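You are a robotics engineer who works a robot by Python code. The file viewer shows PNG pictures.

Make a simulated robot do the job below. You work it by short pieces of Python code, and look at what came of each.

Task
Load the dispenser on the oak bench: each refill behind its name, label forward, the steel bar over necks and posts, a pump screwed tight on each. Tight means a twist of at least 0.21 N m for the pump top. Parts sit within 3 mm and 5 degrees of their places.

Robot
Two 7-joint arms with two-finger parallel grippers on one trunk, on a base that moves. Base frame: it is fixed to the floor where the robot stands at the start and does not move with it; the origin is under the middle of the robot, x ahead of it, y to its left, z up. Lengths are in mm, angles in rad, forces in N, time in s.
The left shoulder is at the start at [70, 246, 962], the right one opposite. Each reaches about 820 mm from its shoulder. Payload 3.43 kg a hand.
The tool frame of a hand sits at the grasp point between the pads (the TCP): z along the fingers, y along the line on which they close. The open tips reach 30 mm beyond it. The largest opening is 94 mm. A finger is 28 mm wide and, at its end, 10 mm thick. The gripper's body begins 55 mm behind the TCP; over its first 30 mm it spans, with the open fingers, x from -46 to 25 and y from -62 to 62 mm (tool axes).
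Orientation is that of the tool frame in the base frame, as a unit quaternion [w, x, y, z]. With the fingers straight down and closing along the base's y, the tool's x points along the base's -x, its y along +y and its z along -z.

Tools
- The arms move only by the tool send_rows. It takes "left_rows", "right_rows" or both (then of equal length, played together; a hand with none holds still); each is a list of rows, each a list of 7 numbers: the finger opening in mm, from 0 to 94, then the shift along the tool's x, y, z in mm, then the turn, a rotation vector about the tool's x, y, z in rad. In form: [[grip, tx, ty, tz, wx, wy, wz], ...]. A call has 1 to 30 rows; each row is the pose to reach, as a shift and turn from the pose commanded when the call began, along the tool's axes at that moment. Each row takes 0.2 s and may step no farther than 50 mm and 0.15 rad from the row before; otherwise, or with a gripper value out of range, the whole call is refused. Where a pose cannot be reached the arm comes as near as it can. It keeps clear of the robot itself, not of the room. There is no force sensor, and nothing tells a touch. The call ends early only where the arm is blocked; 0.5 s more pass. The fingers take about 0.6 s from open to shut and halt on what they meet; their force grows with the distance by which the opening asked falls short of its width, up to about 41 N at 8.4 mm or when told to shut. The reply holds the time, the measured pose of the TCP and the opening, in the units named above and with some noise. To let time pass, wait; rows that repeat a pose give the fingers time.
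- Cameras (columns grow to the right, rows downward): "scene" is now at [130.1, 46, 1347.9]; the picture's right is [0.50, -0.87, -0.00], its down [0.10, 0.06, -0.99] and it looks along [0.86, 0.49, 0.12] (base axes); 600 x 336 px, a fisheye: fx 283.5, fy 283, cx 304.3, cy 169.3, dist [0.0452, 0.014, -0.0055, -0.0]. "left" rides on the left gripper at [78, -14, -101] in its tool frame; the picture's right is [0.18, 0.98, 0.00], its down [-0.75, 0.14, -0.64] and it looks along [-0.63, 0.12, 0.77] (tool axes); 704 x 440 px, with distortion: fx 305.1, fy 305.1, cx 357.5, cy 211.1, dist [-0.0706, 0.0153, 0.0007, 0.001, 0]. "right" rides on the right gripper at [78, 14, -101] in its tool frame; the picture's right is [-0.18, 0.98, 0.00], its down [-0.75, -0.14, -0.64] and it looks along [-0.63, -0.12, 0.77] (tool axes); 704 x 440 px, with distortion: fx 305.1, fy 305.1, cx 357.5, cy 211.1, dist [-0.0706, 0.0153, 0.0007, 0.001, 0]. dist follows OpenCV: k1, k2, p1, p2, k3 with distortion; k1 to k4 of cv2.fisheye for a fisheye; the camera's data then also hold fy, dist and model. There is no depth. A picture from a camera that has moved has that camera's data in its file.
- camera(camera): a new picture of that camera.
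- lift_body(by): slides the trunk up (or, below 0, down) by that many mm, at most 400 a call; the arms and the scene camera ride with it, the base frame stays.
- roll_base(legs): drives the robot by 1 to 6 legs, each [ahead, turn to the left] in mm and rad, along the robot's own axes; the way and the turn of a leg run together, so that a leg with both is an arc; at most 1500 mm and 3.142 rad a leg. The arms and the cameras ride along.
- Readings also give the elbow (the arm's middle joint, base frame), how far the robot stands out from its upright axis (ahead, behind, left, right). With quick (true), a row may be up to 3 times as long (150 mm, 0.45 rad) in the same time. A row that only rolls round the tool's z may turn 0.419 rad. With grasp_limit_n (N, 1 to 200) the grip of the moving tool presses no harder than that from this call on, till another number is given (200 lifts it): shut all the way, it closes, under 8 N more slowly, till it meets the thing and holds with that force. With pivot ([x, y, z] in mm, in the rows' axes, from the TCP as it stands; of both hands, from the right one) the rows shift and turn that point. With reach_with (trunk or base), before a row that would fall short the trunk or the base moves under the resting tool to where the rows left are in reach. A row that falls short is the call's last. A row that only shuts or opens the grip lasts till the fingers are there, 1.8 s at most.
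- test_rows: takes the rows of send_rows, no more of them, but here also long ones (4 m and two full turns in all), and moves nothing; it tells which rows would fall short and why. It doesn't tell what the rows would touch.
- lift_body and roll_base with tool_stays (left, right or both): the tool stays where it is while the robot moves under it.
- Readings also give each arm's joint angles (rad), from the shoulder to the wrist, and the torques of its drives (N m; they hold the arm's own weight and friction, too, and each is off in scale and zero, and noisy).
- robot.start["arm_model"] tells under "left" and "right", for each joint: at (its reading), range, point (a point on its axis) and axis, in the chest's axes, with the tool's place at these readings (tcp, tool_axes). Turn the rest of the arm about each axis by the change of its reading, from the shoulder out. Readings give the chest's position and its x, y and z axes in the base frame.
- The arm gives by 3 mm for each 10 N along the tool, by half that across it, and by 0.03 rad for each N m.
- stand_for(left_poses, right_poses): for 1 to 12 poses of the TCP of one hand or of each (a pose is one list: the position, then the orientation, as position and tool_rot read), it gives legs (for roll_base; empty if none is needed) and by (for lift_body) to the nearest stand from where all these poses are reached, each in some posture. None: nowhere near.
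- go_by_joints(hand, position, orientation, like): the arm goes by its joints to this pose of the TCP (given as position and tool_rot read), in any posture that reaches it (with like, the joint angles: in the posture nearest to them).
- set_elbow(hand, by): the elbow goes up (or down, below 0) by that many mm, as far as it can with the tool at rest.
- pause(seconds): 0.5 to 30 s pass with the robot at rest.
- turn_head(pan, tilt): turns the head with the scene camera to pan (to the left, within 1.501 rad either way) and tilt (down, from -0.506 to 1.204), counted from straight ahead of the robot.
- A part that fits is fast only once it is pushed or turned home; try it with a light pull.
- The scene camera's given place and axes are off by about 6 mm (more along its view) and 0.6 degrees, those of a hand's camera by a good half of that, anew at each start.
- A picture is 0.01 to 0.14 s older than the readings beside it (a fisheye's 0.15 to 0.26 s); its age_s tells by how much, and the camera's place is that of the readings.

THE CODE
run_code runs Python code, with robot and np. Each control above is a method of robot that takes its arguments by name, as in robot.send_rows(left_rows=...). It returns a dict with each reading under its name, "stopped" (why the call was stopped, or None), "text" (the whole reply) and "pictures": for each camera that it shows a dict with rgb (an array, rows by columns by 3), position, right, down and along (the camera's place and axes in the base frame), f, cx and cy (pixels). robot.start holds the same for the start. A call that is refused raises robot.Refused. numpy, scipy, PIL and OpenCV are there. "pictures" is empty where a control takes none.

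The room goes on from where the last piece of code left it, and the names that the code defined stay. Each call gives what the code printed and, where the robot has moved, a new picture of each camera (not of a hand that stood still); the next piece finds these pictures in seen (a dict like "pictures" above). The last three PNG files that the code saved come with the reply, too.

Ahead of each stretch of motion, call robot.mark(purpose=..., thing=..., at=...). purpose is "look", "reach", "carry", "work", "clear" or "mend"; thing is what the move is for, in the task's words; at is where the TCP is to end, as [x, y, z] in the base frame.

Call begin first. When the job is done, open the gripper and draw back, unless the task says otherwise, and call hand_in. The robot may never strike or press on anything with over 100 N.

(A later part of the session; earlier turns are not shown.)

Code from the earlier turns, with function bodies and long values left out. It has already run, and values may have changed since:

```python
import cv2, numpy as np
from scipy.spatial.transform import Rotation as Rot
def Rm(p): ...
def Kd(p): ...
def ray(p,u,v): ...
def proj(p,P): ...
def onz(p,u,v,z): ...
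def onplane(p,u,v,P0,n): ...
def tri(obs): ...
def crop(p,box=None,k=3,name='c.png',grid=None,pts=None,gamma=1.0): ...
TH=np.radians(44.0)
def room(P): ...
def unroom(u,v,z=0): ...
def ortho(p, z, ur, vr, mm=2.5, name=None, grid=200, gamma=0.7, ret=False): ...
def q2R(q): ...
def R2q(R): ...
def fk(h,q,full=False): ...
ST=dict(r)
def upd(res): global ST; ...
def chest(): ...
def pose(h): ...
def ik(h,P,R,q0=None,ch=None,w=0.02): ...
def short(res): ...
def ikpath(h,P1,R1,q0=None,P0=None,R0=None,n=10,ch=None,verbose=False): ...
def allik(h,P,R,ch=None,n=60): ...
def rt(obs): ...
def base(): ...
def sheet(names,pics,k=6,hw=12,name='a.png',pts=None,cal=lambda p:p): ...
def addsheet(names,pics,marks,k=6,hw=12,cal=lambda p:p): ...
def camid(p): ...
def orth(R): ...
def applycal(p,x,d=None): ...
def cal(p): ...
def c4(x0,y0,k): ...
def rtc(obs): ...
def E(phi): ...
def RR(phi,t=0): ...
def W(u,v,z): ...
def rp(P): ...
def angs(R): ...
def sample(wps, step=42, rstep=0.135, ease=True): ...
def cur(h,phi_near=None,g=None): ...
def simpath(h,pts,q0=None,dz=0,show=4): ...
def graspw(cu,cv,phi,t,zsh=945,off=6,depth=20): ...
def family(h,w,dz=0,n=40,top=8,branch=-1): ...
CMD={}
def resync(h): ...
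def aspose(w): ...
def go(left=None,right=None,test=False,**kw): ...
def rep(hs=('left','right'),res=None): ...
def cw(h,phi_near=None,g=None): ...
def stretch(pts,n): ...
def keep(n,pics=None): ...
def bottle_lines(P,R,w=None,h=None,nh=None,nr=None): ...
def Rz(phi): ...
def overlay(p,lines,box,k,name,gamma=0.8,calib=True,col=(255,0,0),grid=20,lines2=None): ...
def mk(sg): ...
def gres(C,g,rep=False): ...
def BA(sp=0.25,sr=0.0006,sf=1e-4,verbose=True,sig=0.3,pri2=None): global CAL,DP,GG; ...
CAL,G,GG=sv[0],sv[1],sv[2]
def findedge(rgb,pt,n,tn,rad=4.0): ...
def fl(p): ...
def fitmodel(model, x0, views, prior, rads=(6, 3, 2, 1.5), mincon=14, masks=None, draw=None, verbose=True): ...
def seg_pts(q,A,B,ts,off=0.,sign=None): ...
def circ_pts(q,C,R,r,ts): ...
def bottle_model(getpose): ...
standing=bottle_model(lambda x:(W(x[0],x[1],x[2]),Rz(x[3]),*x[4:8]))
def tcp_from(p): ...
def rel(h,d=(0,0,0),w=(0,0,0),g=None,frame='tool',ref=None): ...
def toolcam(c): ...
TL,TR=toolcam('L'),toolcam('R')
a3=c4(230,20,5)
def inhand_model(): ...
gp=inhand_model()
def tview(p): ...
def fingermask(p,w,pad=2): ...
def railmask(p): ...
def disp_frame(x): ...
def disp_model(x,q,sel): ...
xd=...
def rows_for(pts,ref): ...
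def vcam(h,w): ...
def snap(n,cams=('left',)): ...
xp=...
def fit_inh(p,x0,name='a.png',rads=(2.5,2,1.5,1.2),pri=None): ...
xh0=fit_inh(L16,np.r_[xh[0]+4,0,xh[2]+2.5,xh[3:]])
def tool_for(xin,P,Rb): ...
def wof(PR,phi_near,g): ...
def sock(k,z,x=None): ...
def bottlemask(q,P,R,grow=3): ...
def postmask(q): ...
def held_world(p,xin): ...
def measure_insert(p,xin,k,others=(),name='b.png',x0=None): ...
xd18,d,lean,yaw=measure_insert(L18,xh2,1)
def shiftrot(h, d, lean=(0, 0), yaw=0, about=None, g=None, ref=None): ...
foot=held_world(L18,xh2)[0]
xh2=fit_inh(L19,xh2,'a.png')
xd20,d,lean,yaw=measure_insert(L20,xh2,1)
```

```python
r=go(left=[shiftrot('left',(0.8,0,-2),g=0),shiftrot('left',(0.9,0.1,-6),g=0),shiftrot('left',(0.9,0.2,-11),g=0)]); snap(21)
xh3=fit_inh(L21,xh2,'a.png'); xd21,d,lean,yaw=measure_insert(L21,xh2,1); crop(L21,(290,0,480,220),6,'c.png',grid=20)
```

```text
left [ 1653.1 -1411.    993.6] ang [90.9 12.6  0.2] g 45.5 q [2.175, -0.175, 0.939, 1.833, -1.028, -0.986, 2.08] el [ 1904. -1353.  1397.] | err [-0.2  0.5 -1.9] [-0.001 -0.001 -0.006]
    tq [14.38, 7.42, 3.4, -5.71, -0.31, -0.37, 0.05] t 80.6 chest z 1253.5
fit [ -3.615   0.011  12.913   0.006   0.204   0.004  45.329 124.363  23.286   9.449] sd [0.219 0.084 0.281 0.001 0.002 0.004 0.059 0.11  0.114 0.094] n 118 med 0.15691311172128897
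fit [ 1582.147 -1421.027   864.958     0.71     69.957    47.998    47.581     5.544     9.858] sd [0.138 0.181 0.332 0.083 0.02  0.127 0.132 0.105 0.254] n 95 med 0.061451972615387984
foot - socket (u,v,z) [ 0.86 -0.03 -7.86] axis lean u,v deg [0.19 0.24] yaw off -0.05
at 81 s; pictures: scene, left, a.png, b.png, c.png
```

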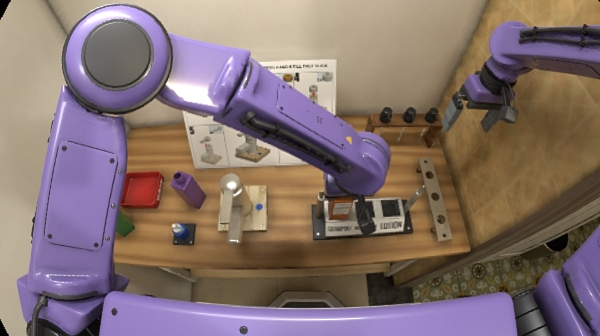

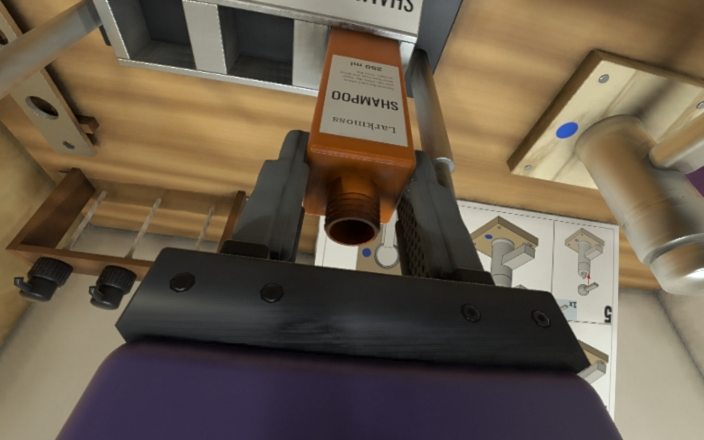

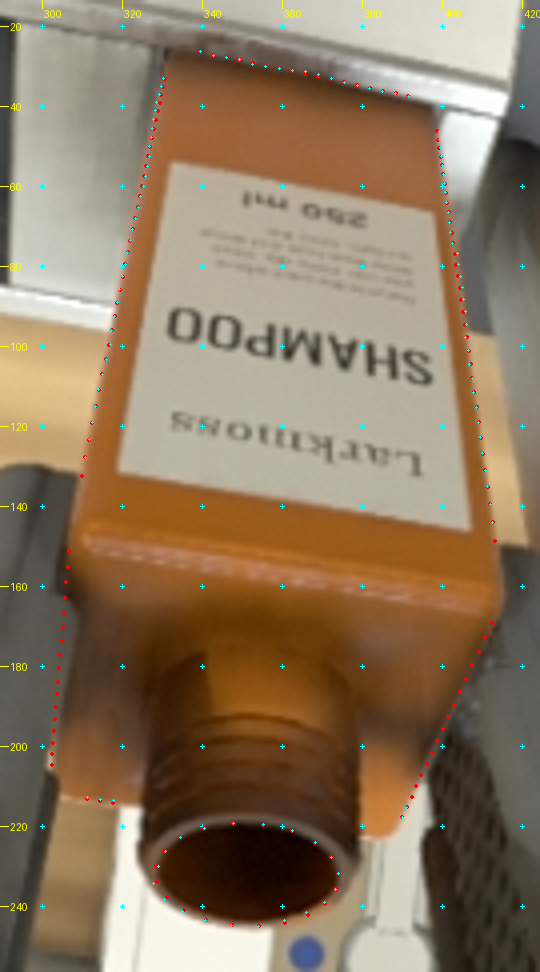

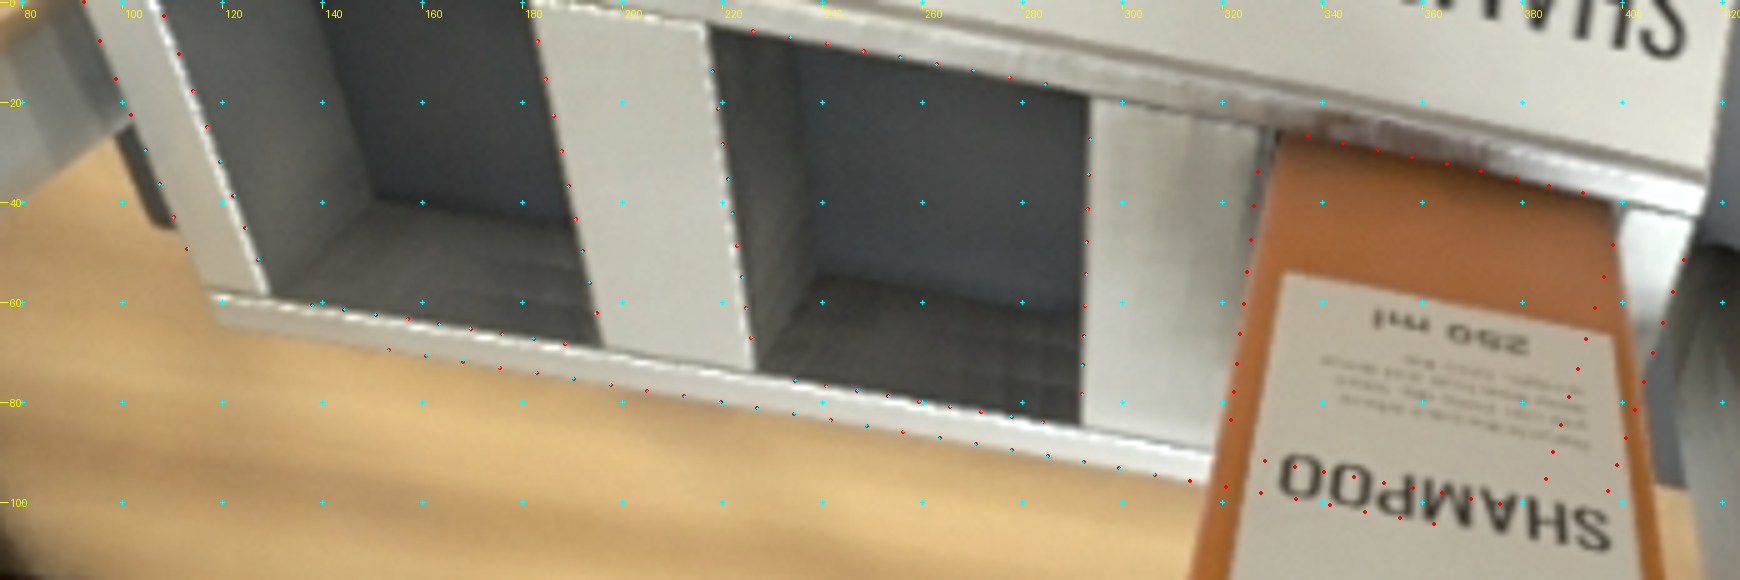

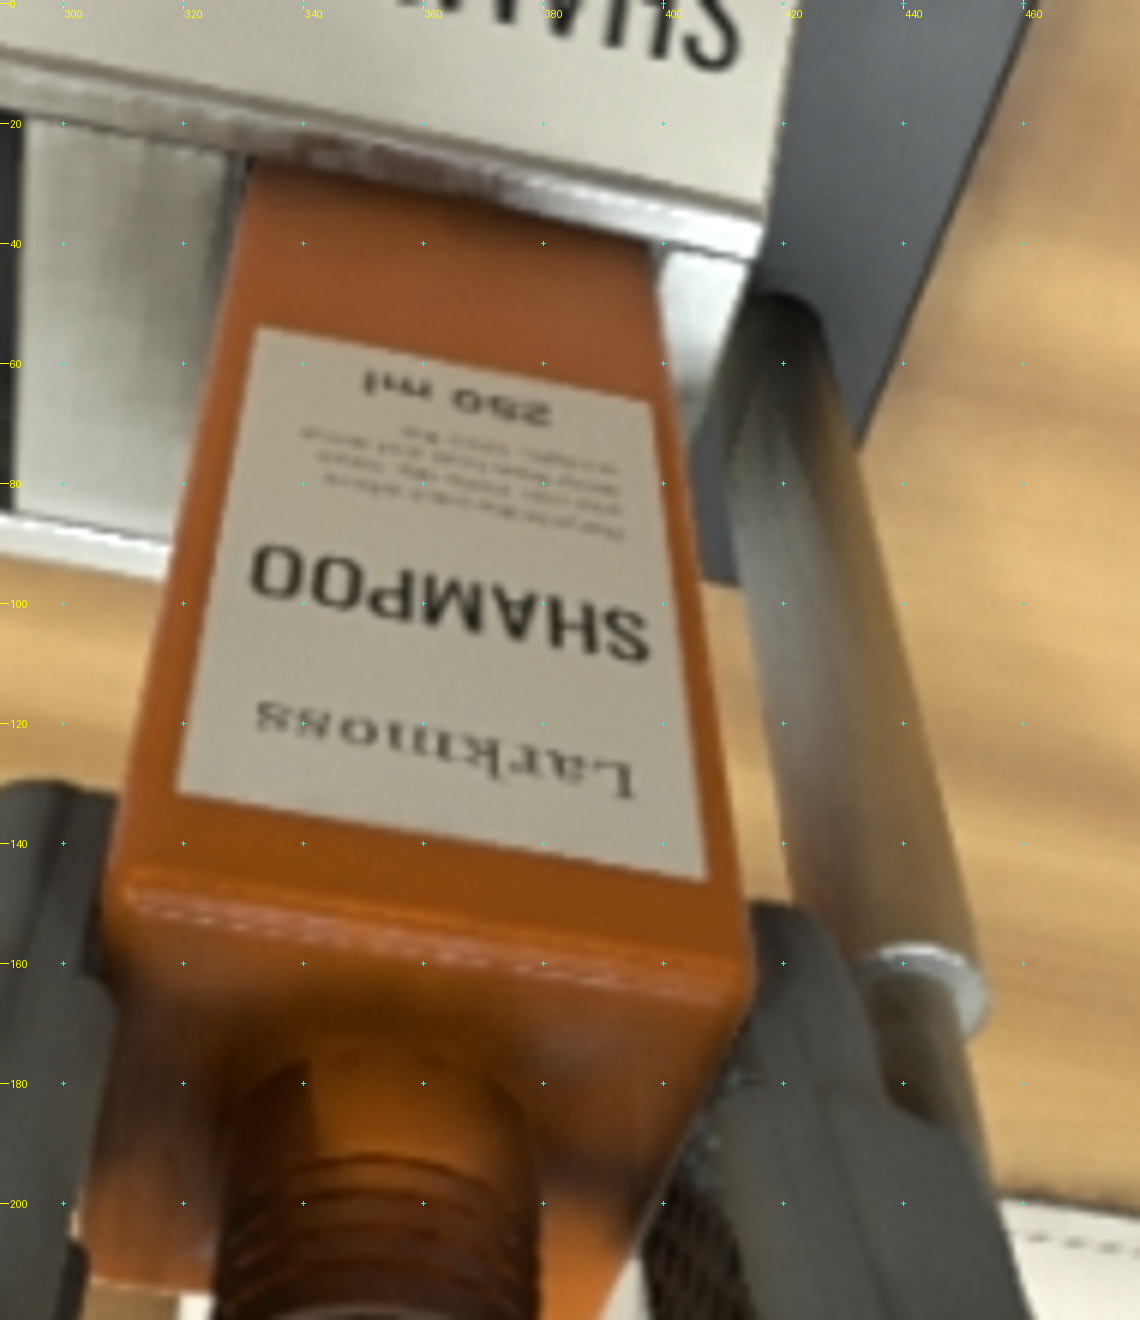

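```python
q=cal(L21); Pd,Rd=disp_frame(xd21)
for uv in((240,55),(288,61.5),(152,40),(188,44)): print('floor',rp(onplane(q,*uv,Pd-Rd[:,1]*23.8,Rd[:,1]))-rp(Pd))
q=cal(L18); Pd,Rd=disp_frame(xd18); a=c4(280,0,7)
for n,A in dict(tip=(1121,1245),shL=(980,1005),shR=(1166,975),pinL=(1015,1000),pinR=(1132,975),pinR2=(1174,1185)).items():
    print(n,Rd.T@(onplane(q,*a(*A),Pd,Rd[:,1])-Pd))
T=TL
print('finger',[onplane(T,*a3(*A),[13.5,0,0],[1,0,0]) for A in((1070,825),(1132,850),(1200,990),(1010,675))])
```

```text
floor [-22.517 -24.081 -31.005]
floor [ 15.463 -23.61  -33.876]
floor [-92.282 -24.945 -32.037]
floor [-65.06  -24.608 -34.788]
tip [117.285   0.    121.418]
shL [108.639   0.     95.788]
shR [126.397   0.     86.985]
pinL [111.844  -0.     94.284]
pinR [123.137   0.     87.894]
pinR2 [122.803  -0.    113.684]
finger [array([13.5  , 35.199,  3.385]), array([13.5  , 40.134,  1.12 ]), array([ 13.5  ,  40.878, -16.211]), array([13.5  , 34.966, 28.148])]
at 81 s; pictures: none, as the robot has not moved
```

```python
r=go(left=[shiftrot('left',(-0.5,0,-8),g=0),shiftrot('left',(-0.8,0,-18),g=0),shiftrot('left',(-0.9,0,-24),g=0),shiftrot('left',(-0.9,0,-26),g=0)]); snap(22)
xd22,d,lean,yaw=measure_insert(L22,xh2,1)
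if d[2]<-31:
    robot.mark(purpose="clear",thing="orange SHAMPOO refill",at=list(CMD['left'][0]+[0,0,70]))
    r=go(left=[rel('left',g=49.5),rel('left',(-0.5,1,12),g=49.5,frame='room'),rel('left',(-1,5,40),g=49.5,frame='room'),rel('left',(-1,10,68),g=49.5,frame='room')])
```

```text
left [ 1651.8 -1413.    968.3] ang [90.9 12.6  0.5] g 45.5 q [2.121, -0.211, 0.901, 1.806, -1.089, -0.951, 2.105] el [ 1895. -1357.  1385.] | err [-0.6 -1.4 -1.2] [-0.005 -0.002 -0.005]
    tq [14.3, 6.29, 4.16, -5.55, -0.32, -0.22, 0.05] t 81.8 chest z 1253.9
fit [ 1582.24  -1420.764   865.644     0.735    69.957    47.949    47.625     0.1       9.563] sd [0.125 0.165 0.265 0.066 0.02  0.116 0.113 0.117 0.191] n 102 med 0.07089184340209768
foot - socket (u,v,z) [  0.74  -0.38 -32.37] axis lean u,v deg [0.06 0.31] yaw off -0.01
left [ 1650.3 -1400.8  1035.7] ang [90.7 12.7  0.3] g 49.6 q [2.246, -0.117, 1.026, 1.874, -0.932, -1.08, 2.079] el [ 1920. -1343.  1418.] | err [-1.   0.8 -1.8] [-0.001 -0.003 -0.003]
    tq [13.19, 8.38, 3.6, -6.13, -0.21, -0.28, -0.04] t 83.5 chest z 1252.6
at 83 s; pictures: scene, left, b.png
```

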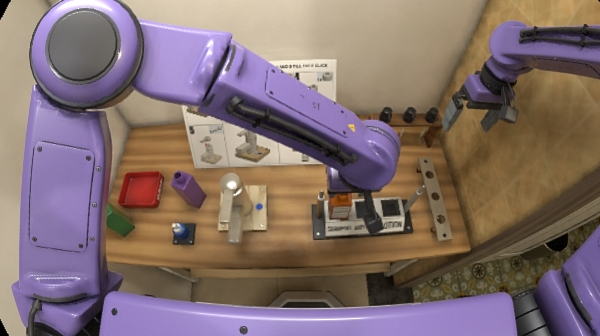

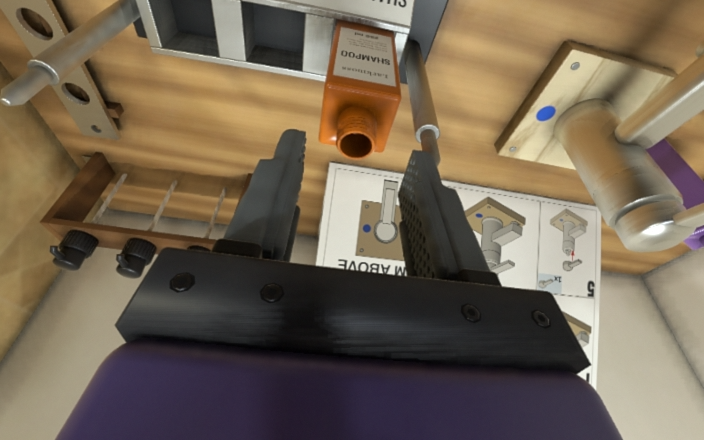

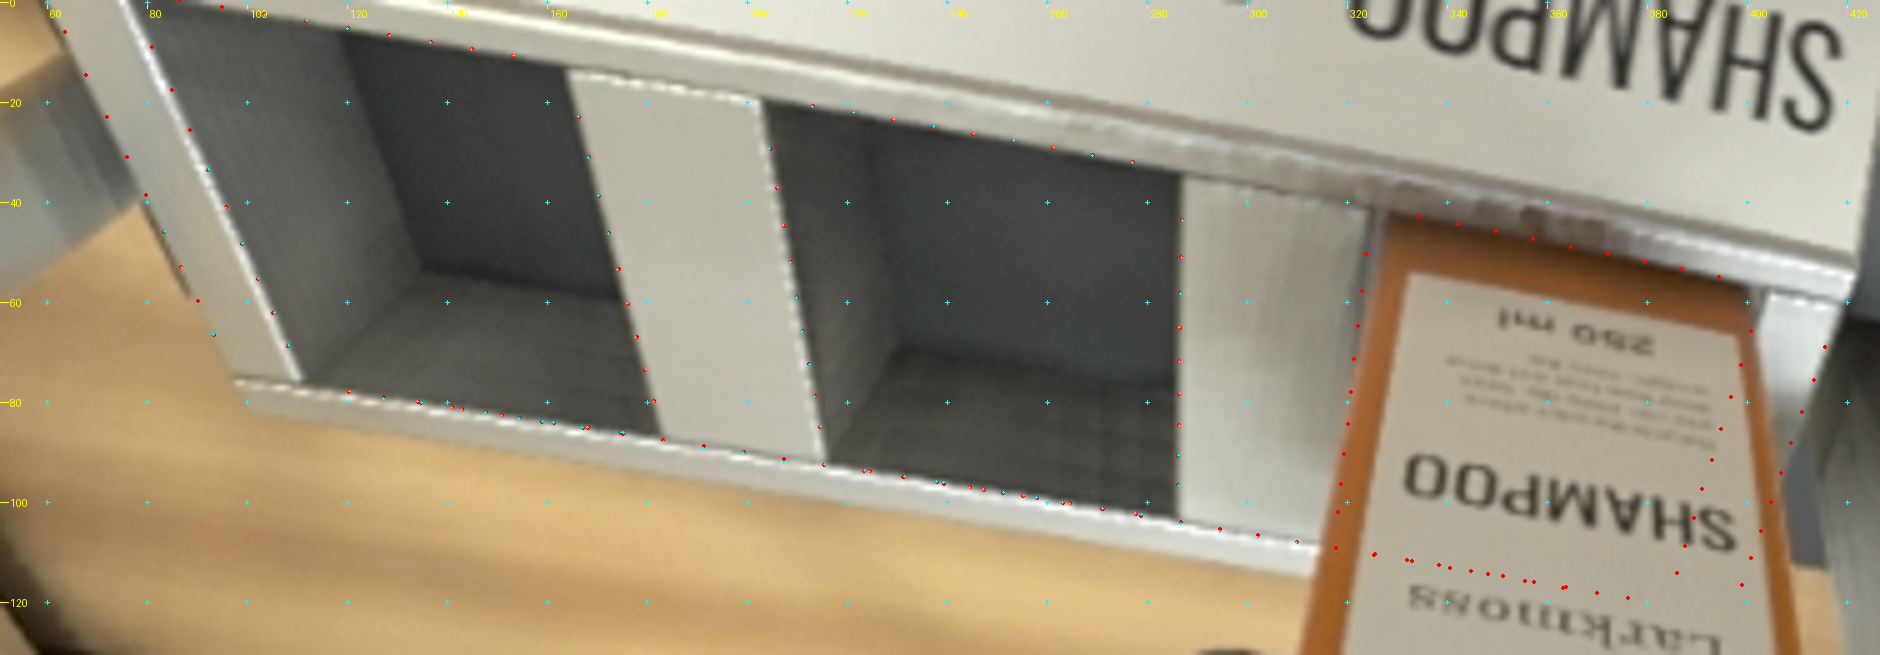

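```python
keep(23); q=cal(L23)
m=railmask(L23)|fingermask(L23,49.6)|postmask(q)|bottlemask(q,sock(1,832),Rz(0.7))
xd23=fitmodel(disp_model,xd,[q],[3,3,2,1,.02,.1,.3,.3,.3],rads=(3,2,1.5),mincon=25,masks=[m])
mm=np.zeros_like(m); mm[:int(proj(q,sock(1,868)+23*E(90.7))[0][1])+10]=1
xs=fitmodel(standing,[*rp(sock(1,832,xd23))[:2],xd23[2]-33,90.7,45.35,124.35,147.3,9.5],[q],[2,2,3,2,.05,.1,.1,.1],rads=(2.5,2,1.5),masks=[mm],draw=[('a.png',6)]); print(xs[:3]-rp(sock(1,xd23[2],xd23)))
gpu=[xp[0]+.3,xp[1]-.2,953.5,158.2,0]
c=cw('left',90,49.5)
p=sample([c,[1720,-1430,1075,105,9,56],[1900,-1475,1078,135,4,66],[2030,-1478,1035,156,0,66],[gpu[0],gpu[1],995,gpu[3],0,66],gpu+[66]]); simpath('left',p)
t=go(left=p,test=True)
if 'every row' in t['text']:
    robot.mark(purpose="reach",thing="purple refill",at=list(W(*gpu[:3])))
    r=go(left=p); snap(24)
    xh=fit_inh(L24,[0,0,9,0,0,0,45.35,124.35,23.1,9.5],'b.png',rads=(7,5,3,2,1.5),pri=[4,4,4,.007,.007,.03,.05,.1,.1,.1])
```

```text
fit [ 1581.831 -1420.319   864.18      0.783    69.956    48.106    47.621     5.61      9.813] sd [0.149 0.229 0.465 0.089 0.02  0.11  0.15  0.116 0.272] n 95 med 0.056919415979895804
fit [ 1652.257 -1418.862   831.287    90.791    45.355   124.375   147.275     9.188] sd [0.063 0.298 0.35  0.233 0.051 0.107 0.107 0.096] n 87 med 0.17196596187329927
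[  0.477   0.501 -32.894]
   [ 1777. -1449.  1077.   115.     7.] [ 2.38  0.26  0.87  2.03 -0.76 -1.15  2.13] err 0.0 0.0 el [ 2033. -1329.  1445.]
   [ 1938. -1476.  1074.   141.     3.] [ 2.54  0.66  0.52  2.12 -0.77 -1.18  2.18] err 0.0 0.0 el [ 2147. -1277.  1433.]
   [ 2044. -1478.   975.   158.     0.] [ 2.43  0.87  0.25  2.05 -1.03 -0.99  2.21] err 0.0 0.0 el [ 2199. -1270.  1379.]
   [ 2044. -1478.   954.   158.     0.] [ 2.35  0.86  0.26  2.03 -1.08 -0.94  2.21] err 0.0 0.0 el [ 2195. -1281.  1370.]
every row is in reach
left [ 2046.1 -1477.9   952.5] ang [158.    0.1   0.1] g 65.6 q [2.351, 0.848, 0.26, 2.019, -1.07, -0.932, 2.201] el [ 2193. -1282.  1369.] | err [ 1.9 -0.4 -1. ] [-0.002 -0.002  0.003]
    tq [13.89, -6.98, 4.02, -2.61, -0.16, -0.13, 0.04] t 86.7 chest z 1252.8
fit [  1.723   0.625   8.073  -0.001  -0.004  -0.02   45.344 124.351  23.131   9.725] sd [0.155 0.038 0.179 0.001 0.001 0.003 0.051 0.1   0.104 0.07 ] n 136 med 0.15399298690416896
at 87 s; pictures: scene, left, a.png, b.png
```

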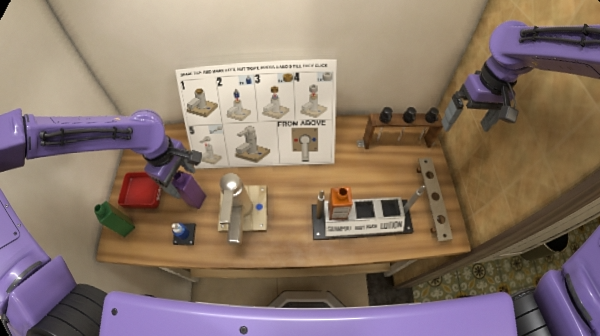

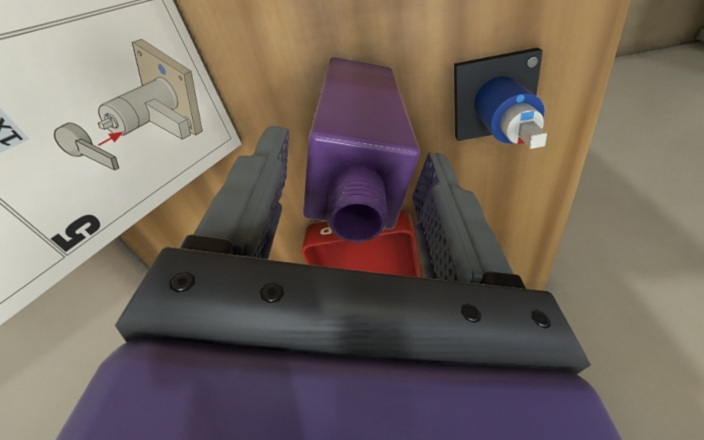

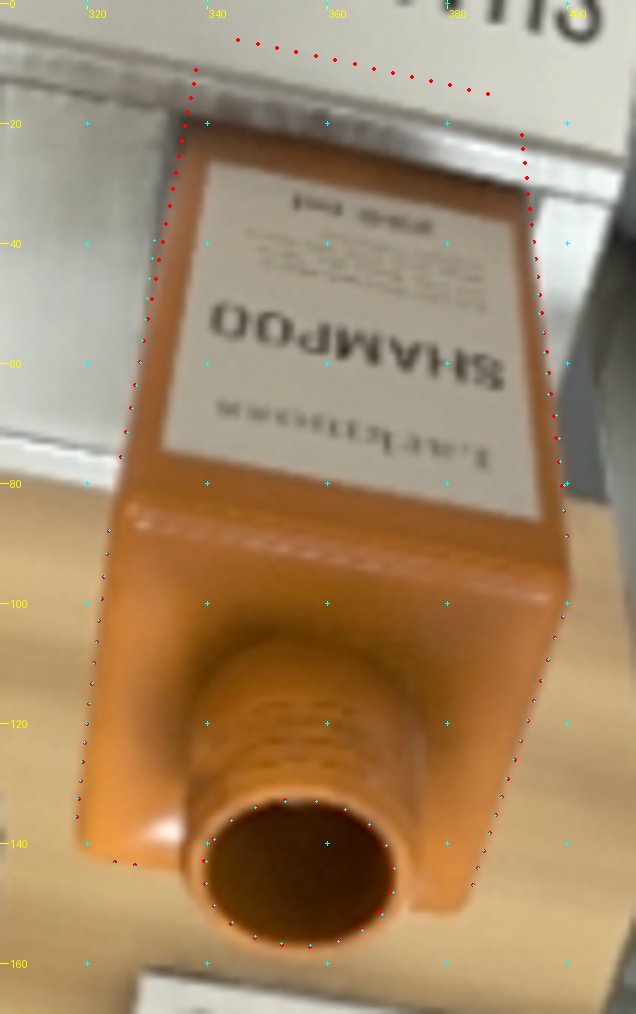

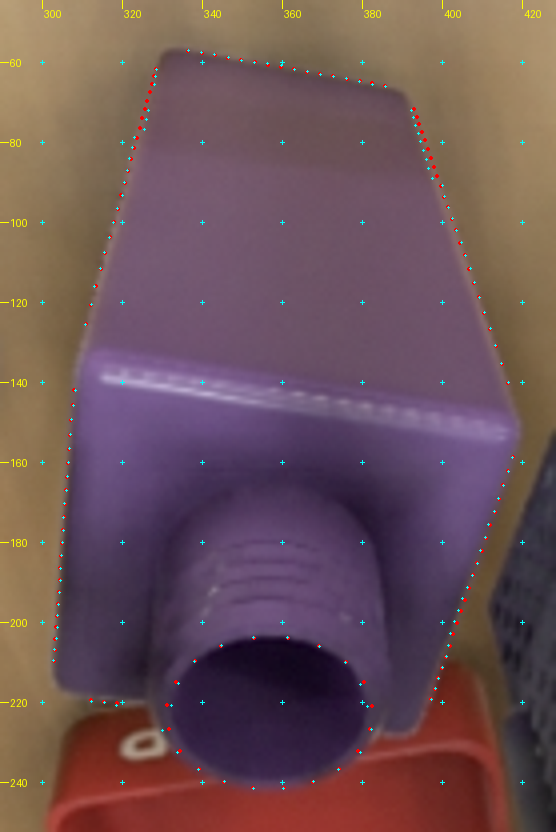

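```python
b_=rel('left',(1.5,0.6,-0.3),(0,0,-0.018),g=54); c_=rel('left',(1.5,0.6,-0.3),(0,0,-0.018),g=0)
r=go(left=[b_,c_])
robot.mark(purpose="carry",thing="purple refill",at=list(W(1700,-1420,1240)))
if 44<ST['left_grip_width']<47:
    r=go(left=[rel('left',(0,0,z),g=0,frame='room') for z in(5,12,22)]); snap(25)
    xh1=fit_inh(L25,[0.2,0,8.4,0,0,0,45.35,124.35,23.1,9.5],'b.png',rads=(3,2,1.5,1.2))
    c=cw('left',158,0)
    p=sample([c,[2030,-1490,1060,148,0,0],[1985,-1500,1140,122,0,0],[1880,-1490,1190,70,0,0],[1700,-1410,1250,0.7,0,0]],step=34,rstep=0.14); p=np.vstack([(np.array(c)*.5+p[0]*.5),p]); simpath('left',p); t=go(left=p,test=True)
```

```text
left [ 2043.4 -1477.3   952.2] ang [159.1   0.1  -0. ] g 45.9 q [2.354, 0.84, 0.255, 2.023, -1.072, -0.922, 2.22] el [ 2194. -1284.  1370.] | err [ 0.4 -0.8 -1.6] [ 0.    -0.002  0.003]
    tq [13.35, -6.78, 4.7, -3.35, -0.06, -0.15, 0.1] t 87.8 chest z 1252.8
left [ 2044.2 -1477.1   973.8] ang [159.1   0.1  -0. ] g 45.9 q [2.433, 0.862, 0.244, 2.051, -1.025, -0.984, 2.218] el [ 2199. -1273.  1381.] | err [ 1.1 -0.6 -2. ] [ 0.    -0.002  0.003]
    tq [14.72, -6.51, 4.5, -3.05, -0.01, -0.22, -0.04] t 88.9 chest z 1251.1
fit [  0.489   0.177   9.122  -0.008   0.002  -0.002  45.343 124.349  23.17    9.884] sd [0.228 0.107 0.338 0.001 0.002 0.006 0.051 0.1   0.204 0.078] n 95 med 0.1512129500207015
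   [ 2030. -1490.  1059.   148.     0.] [ 2.61  0.87  0.32  2.05 -0.79 -1.24  2.05] err 0.0 0.0 el [ 2199. -1244.  1403.]
   [ 1975. -1500.  1147.   117.     0.] [ 2.62  0.81  0.58  1.98 -0.55 -1.5   1.67] err 0.0 0.0 el [ 2181. -1248.  1423.]
   [ 1912. -1494.  1178.    85.     0.] [ 2.52  0.72  0.81  1.94 -0.47 -1.59  1.29] err 0.0 0.0 el [ 2156. -1272.  1429.]
   [ 1840. -1480.  1206.    53.     0.] [ 2.42  0.58  1.03  1.87 -0.4  -1.68  0.93] err 0.0 0.0 el [ 2120. -1299.  1434.]
   [ 1757. -1442.  1233.    21.     0.] [ 2.35  0.41  1.25  1.8  -0.33 -1.77  0.61] err 0.0 0.0 el [ 2070. -1321.  1439.]
   [ 1700. -1410.  1250.     1.     0.] [ 2.31  0.26  1.39  1.72 -0.29 -1.83  0.42] err 0.0 0.0 el [ 2027. -1332.  1440.]
every row is in reach
at 89 s; pictures: scene, left, b.png
```

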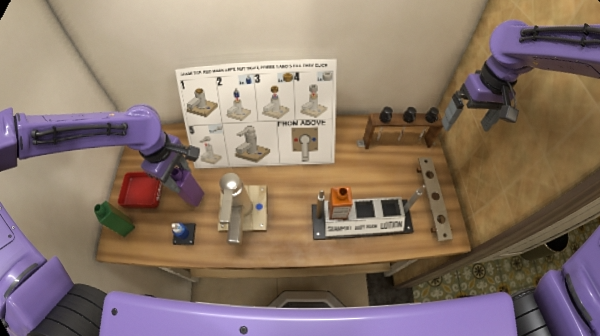

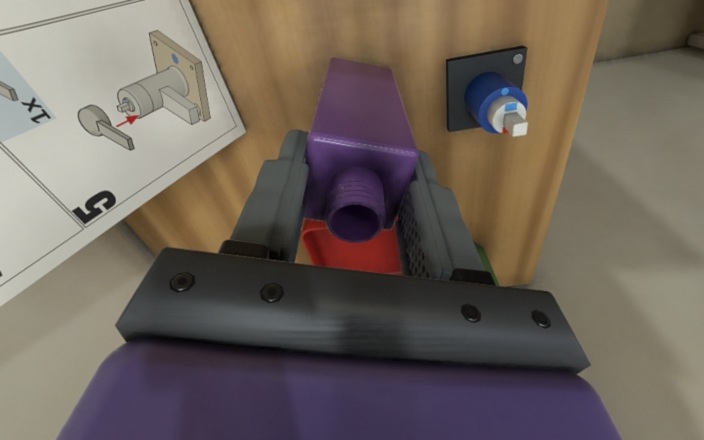

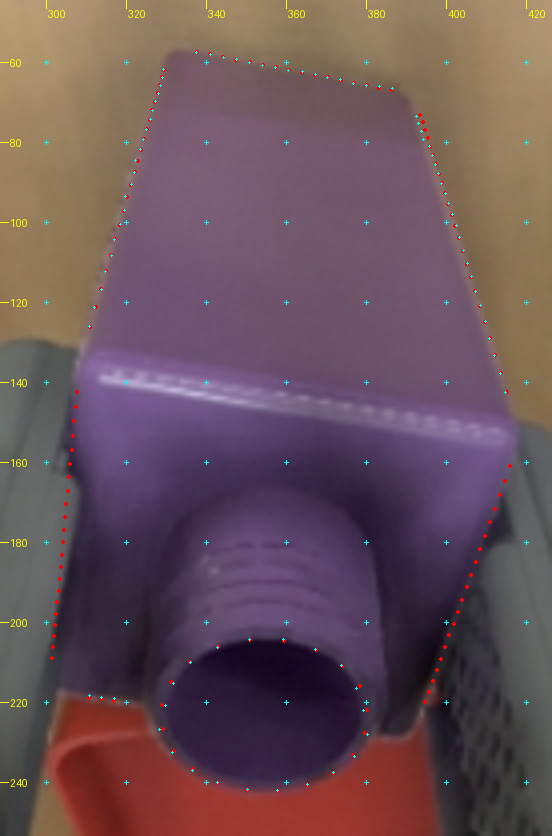

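```python
r=go(left=p); snap(26,('left','scene'))
xh2=fit_inh(L26,xh1,'b.png')
Pb,Rb=held_world(L26,xh2); u,v=proj(cal(S26),Pb+Rb@[0,23,75])[0]
crop(S26,(u-30,v-30,u+30,v+30),16,'a.png')
```

```text
left [ 1700.7 -1407.7  1248.8] ang [ 0.7 -0.   0. ] g 45.9 q [2.306, 0.267, 1.391, 1.735, -0.297, -1.82, 0.424] el [ 2025. -1330.  1441.] | err [ 0.7  2.3 -1.2] [0.    0.    0.001]
    tq [15.21, 5.05, 5.52, -7.77, -0.01, -0.21, 0.05] t 94.1 chest z 1254.4
fit [  0.549  -0.319   9.083  -0.004   0.      0.006  45.34  124.349  23.208   9.838] sd [0.232 0.116 0.302 0.001 0.002 0.006 0.05  0.1   0.114 0.07 ] n 94 med 0.14907564152619043
at 94 s; pictures: scene, left, b.png, a.png
```

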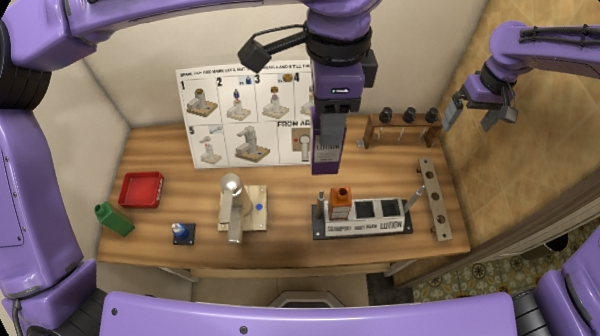

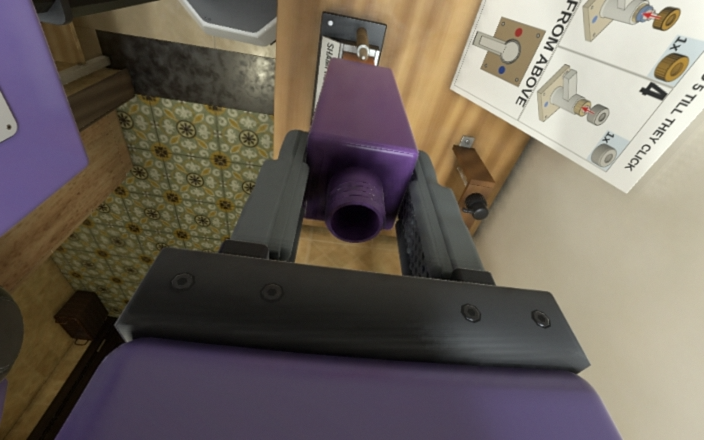

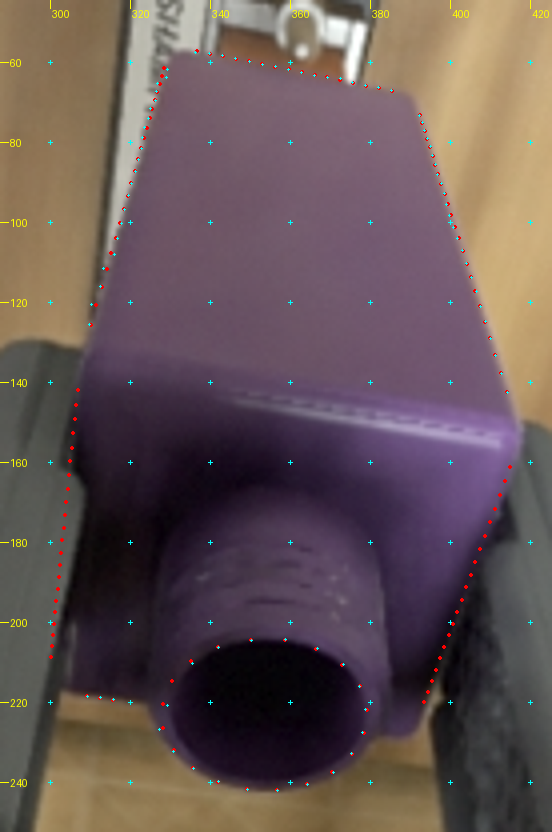

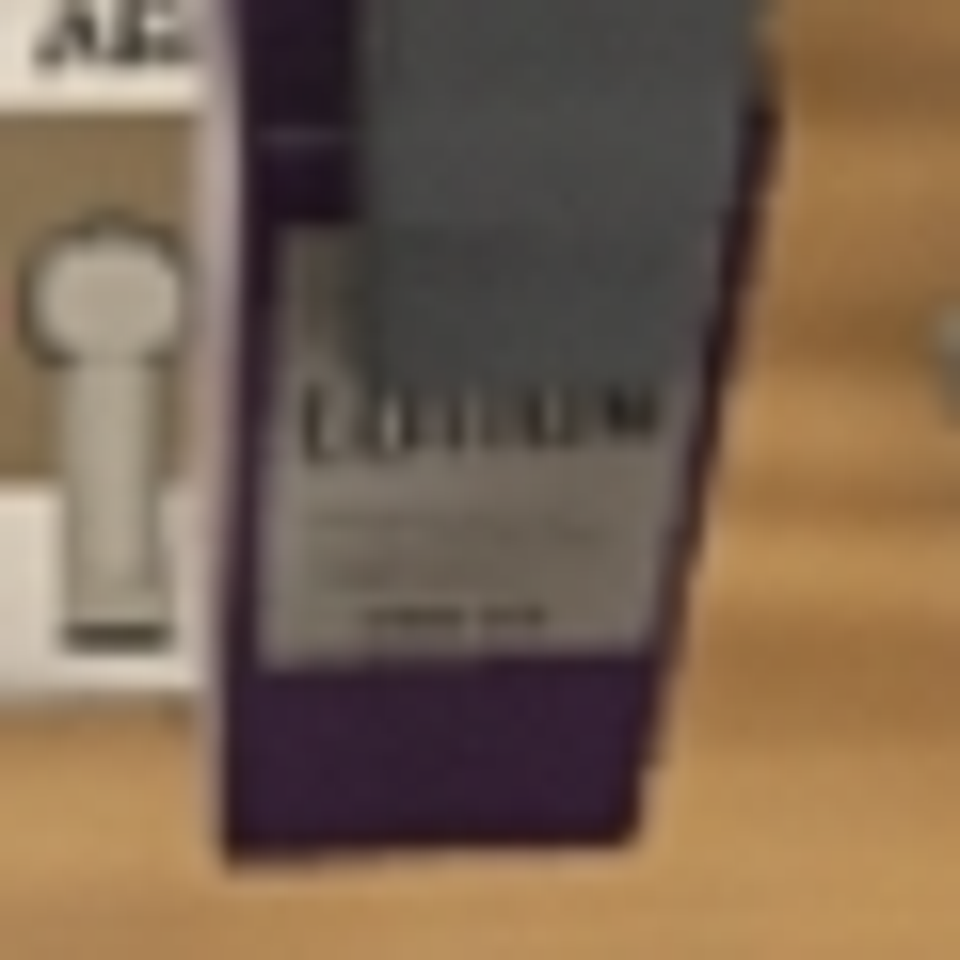

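```python
xd=np.array([1582.2,-1420.4,864.9,0.75,69.96,48.05,47.62,5.58,9.85])
xh2=(xh1+xh2)/2
hv=wof(tool_for(xh2,sock(-1,877),Rz(0.75)),0,0); print(hv)
c=cw('left',0,0)
p=sample([c,[1590,-1418,1150,0.75,0,0],[hv[0]+6,hv[1],1060,0.75,0,0],hv],step=32); p=np.vstack([(np.array(c)*.5+p[0]*.5),p]); simpath('left',p); t=go(left=p,test=True)
if 'every row' in t['text']:
    robot.mark(purpose="carry",thing="purple LOTION refill",at=list(W(hv[0],hv[1],965)))
    r=go(left=p); snap(27)
    xh3=fit_inh(L27,xh2,'a.png'); xd27,d,lean,yaw=measure_insert(L27,xh3,-1,others=(1,)); crop(L27,(280,0,450,130),9,'c.png',grid=20)
```

```text
[np.float64(1511.7381856320708), np.float64(-1421.4512738671588), np.float64(1010.451412652921), np.float64(0.8483225292986276), np.float64(0.05817329005592204), 0]
   [ 1640. -1415.  1199.     1.     0.] [ 2.2   0.06  1.36  1.6  -0.42 -1.71  0.42] err 0.0 0.0 el [ 1968. -1352.  1421.]
   [ 1550. -1420.  1111.     1.     0.] [ 2.02 -0.27  1.29  1.29 -0.56 -1.59  0.38] err 0.0 0.0 el [ 1874. -1359.  1364.]
   [ 1512. -1421.  1010.     1.     0.] [ 1.43 -0.38  1.55  1.07 -1.11 -1.85  0.52] err 0.3 0.001 el [ 1843. -1365.  1217.]
every row is in reach
left [ 1513.4 -1421.1  1012. ] ang [ 0.9 -0.   0. ] g 45.9 q [1.649, -0.407, 1.316, 1.077, -0.885, -1.621, 0.414] el [ 1835. -1364.  1267.] | err [1.6 0.3 1.5] [-0.     0.001 -0.001]
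    tq [15.93, 1.44, 5.8, -3.23, -0.09, -0.18, 0.08] t 97.4 chest z 1254.3
fit [  0.249   0.077   9.511   0.      0.002   0.002  45.327 124.362  23.195   9.93 ] sd [0.256 0.133 0.331 0.002 0.002 0.006 0.056 0.102 0.093 0.085] n 93 med 0.16854582293964918
fit [ 1581.497 -1419.589   864.329     0.594    69.96     48.05     47.571     5.27      9.85 ] sd [0.233 0.174 1.514 0.283 0.02  0.1   0.264 0.195 0.3  ] n 33 med 0.03785160846237551
foot - socket (u,v,z) [ 2.29 -0.65 12.18] axis lean u,v deg [-0.17  0.03] yaw off 0.15
at 97 s; pictures: scene, left, a.png, b.png, c.png
```

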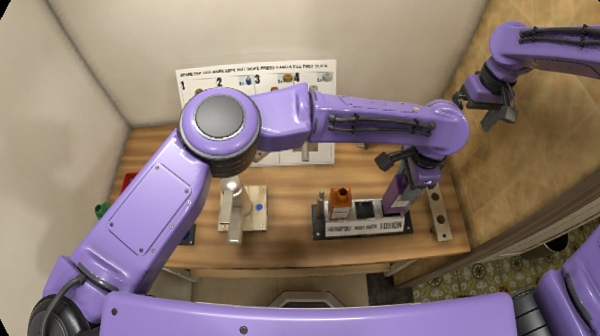

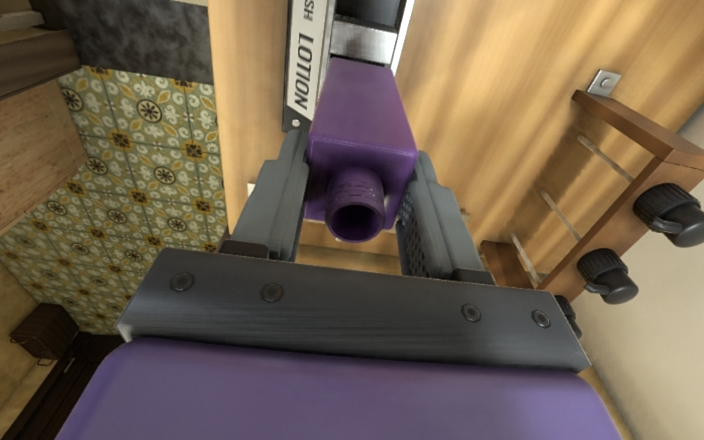

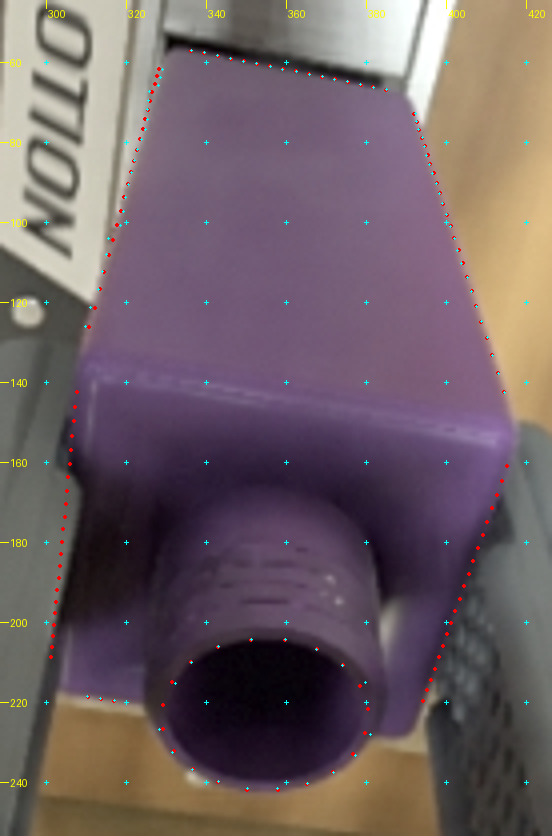

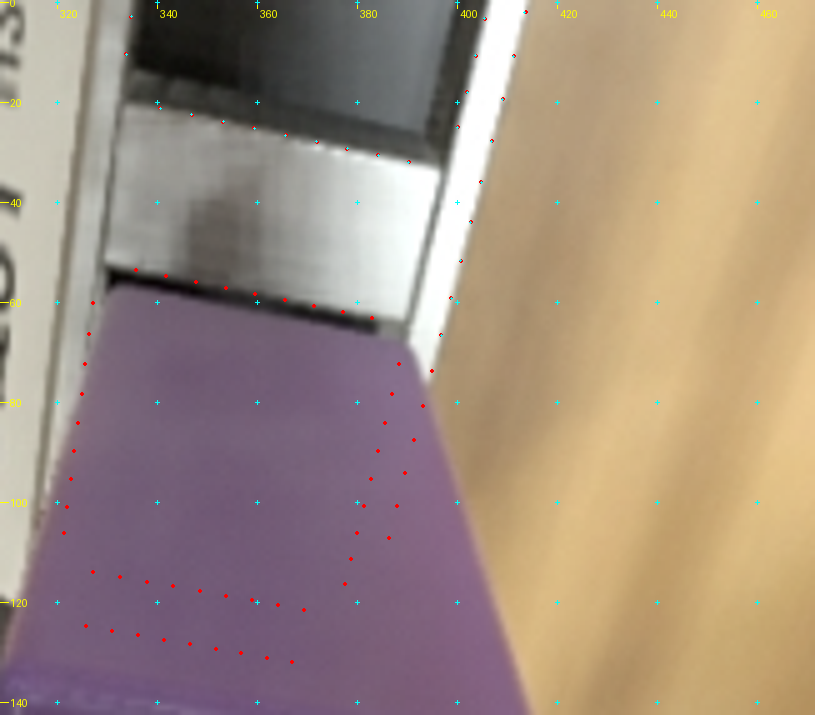

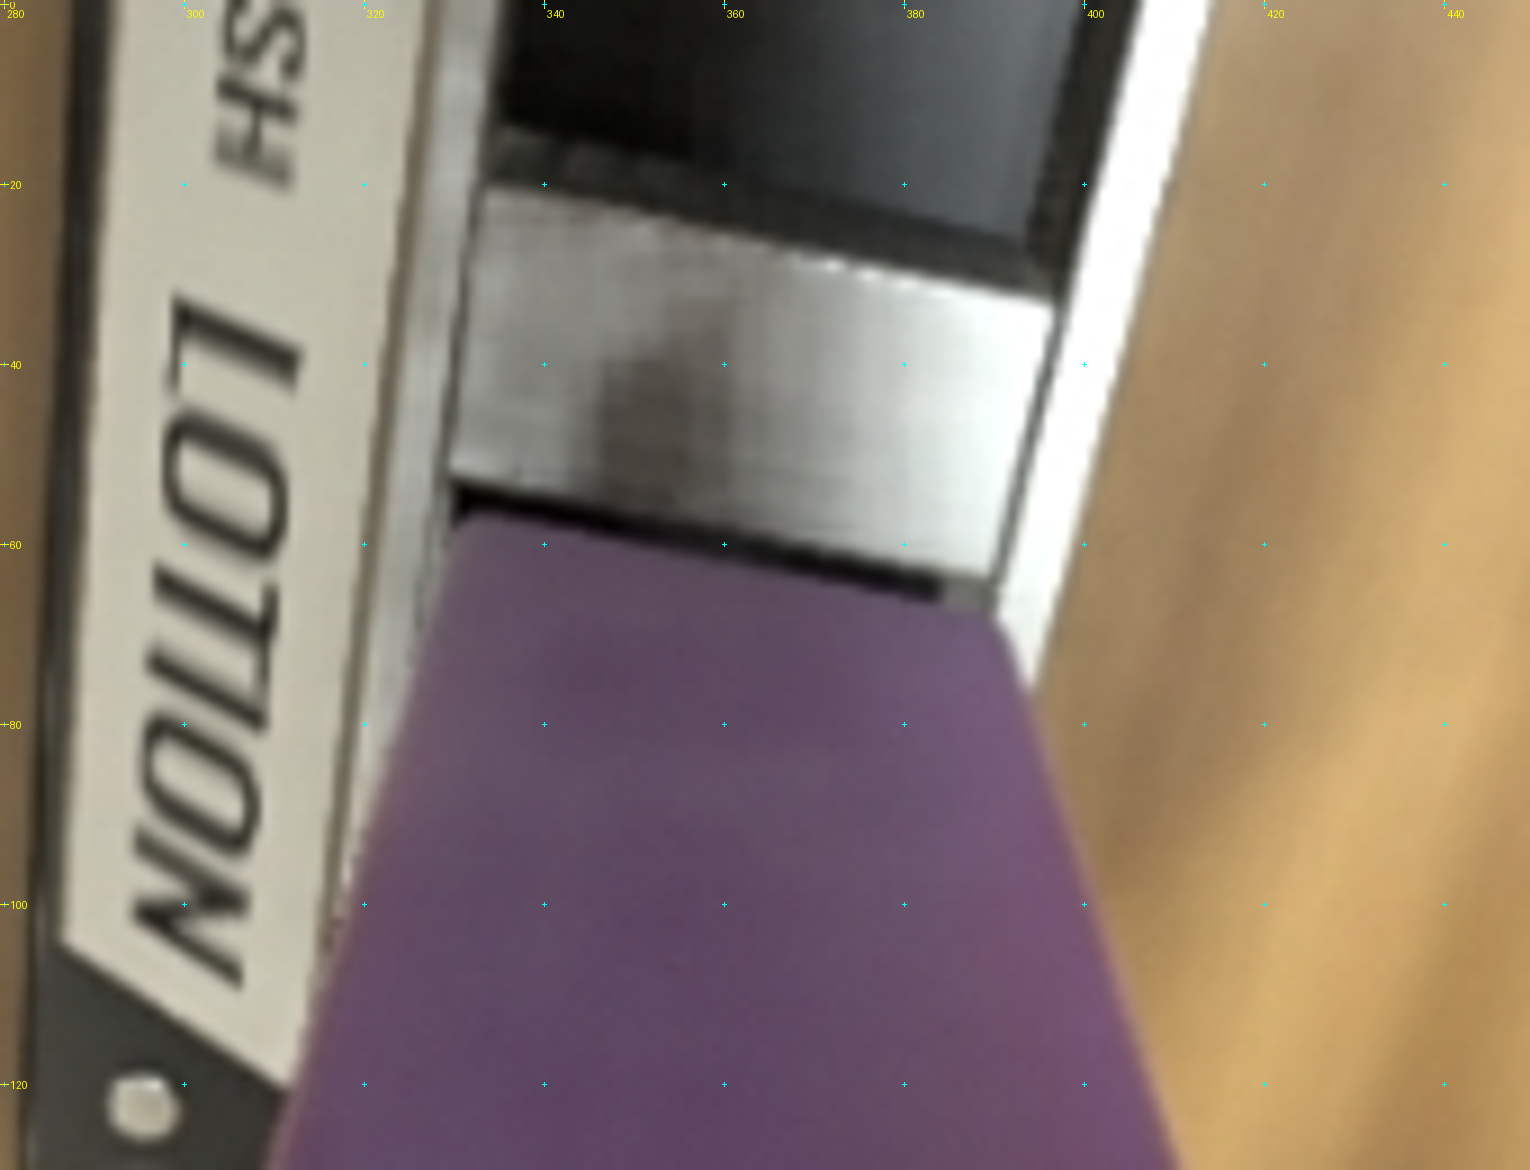

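```python
t=go(left=[shiftrot('left',(-2,0.5,z),g=0) for z in(-9,-20,-35,-48)],test=True)
r=go(left=[shiftrot('left',(-1.8,0.5,-4),g=0),shiftrot('left',(-1.8,0.5,-9),g=0)]); snap(28)
xh3=(xh3+xh2)/2
xd28,d,lean,yaw=measure_insert(L28,xh3,-1,others=(1,)); crop(L28,(280,0,450,130),9,'c.png',grid=20)
```

```text
left hand would fall short: row 3, 4 (row 3: the arm would meet the robot's body; short by 7.0 mm and 0.0 rad; the last pose is in reach with the trunk moved by -50.0 mm; with reach_with the robot looks for a place from which the rows are in reach)
left [ 1511.7 -1421.5   999.8] ang [ 0.8 -0.2  0.1] g 45.9 q [1.592, -0.412, 1.356, 1.054, -0.942, -1.663, 0.429] el [ 1839. -1363.  1249.] | err [ 1.8 -0.5 -1.7] [-0.002  0.005  0.001]
    tq [16.21, 0.95, 5.94, -2.36, -0.15, -0.29, 0.05] t 98.3 chest z 1250.5
fit [ 1580.998 -1419.9     865.002     0.608    69.96     48.051    47.642     5.209     9.85 ] sd [0.221 0.21  1.464 0.325 0.02  0.1   0.261 0.216 0.3  ] n 30 med 0.05608759479195731
foot - socket (u,v,z) [-0.68 -1.12  0.96] axis lean u,v deg [-0.16  0.13] yaw off 0.02
at 98 s; pictures: scene, left, b.png, c.png
```

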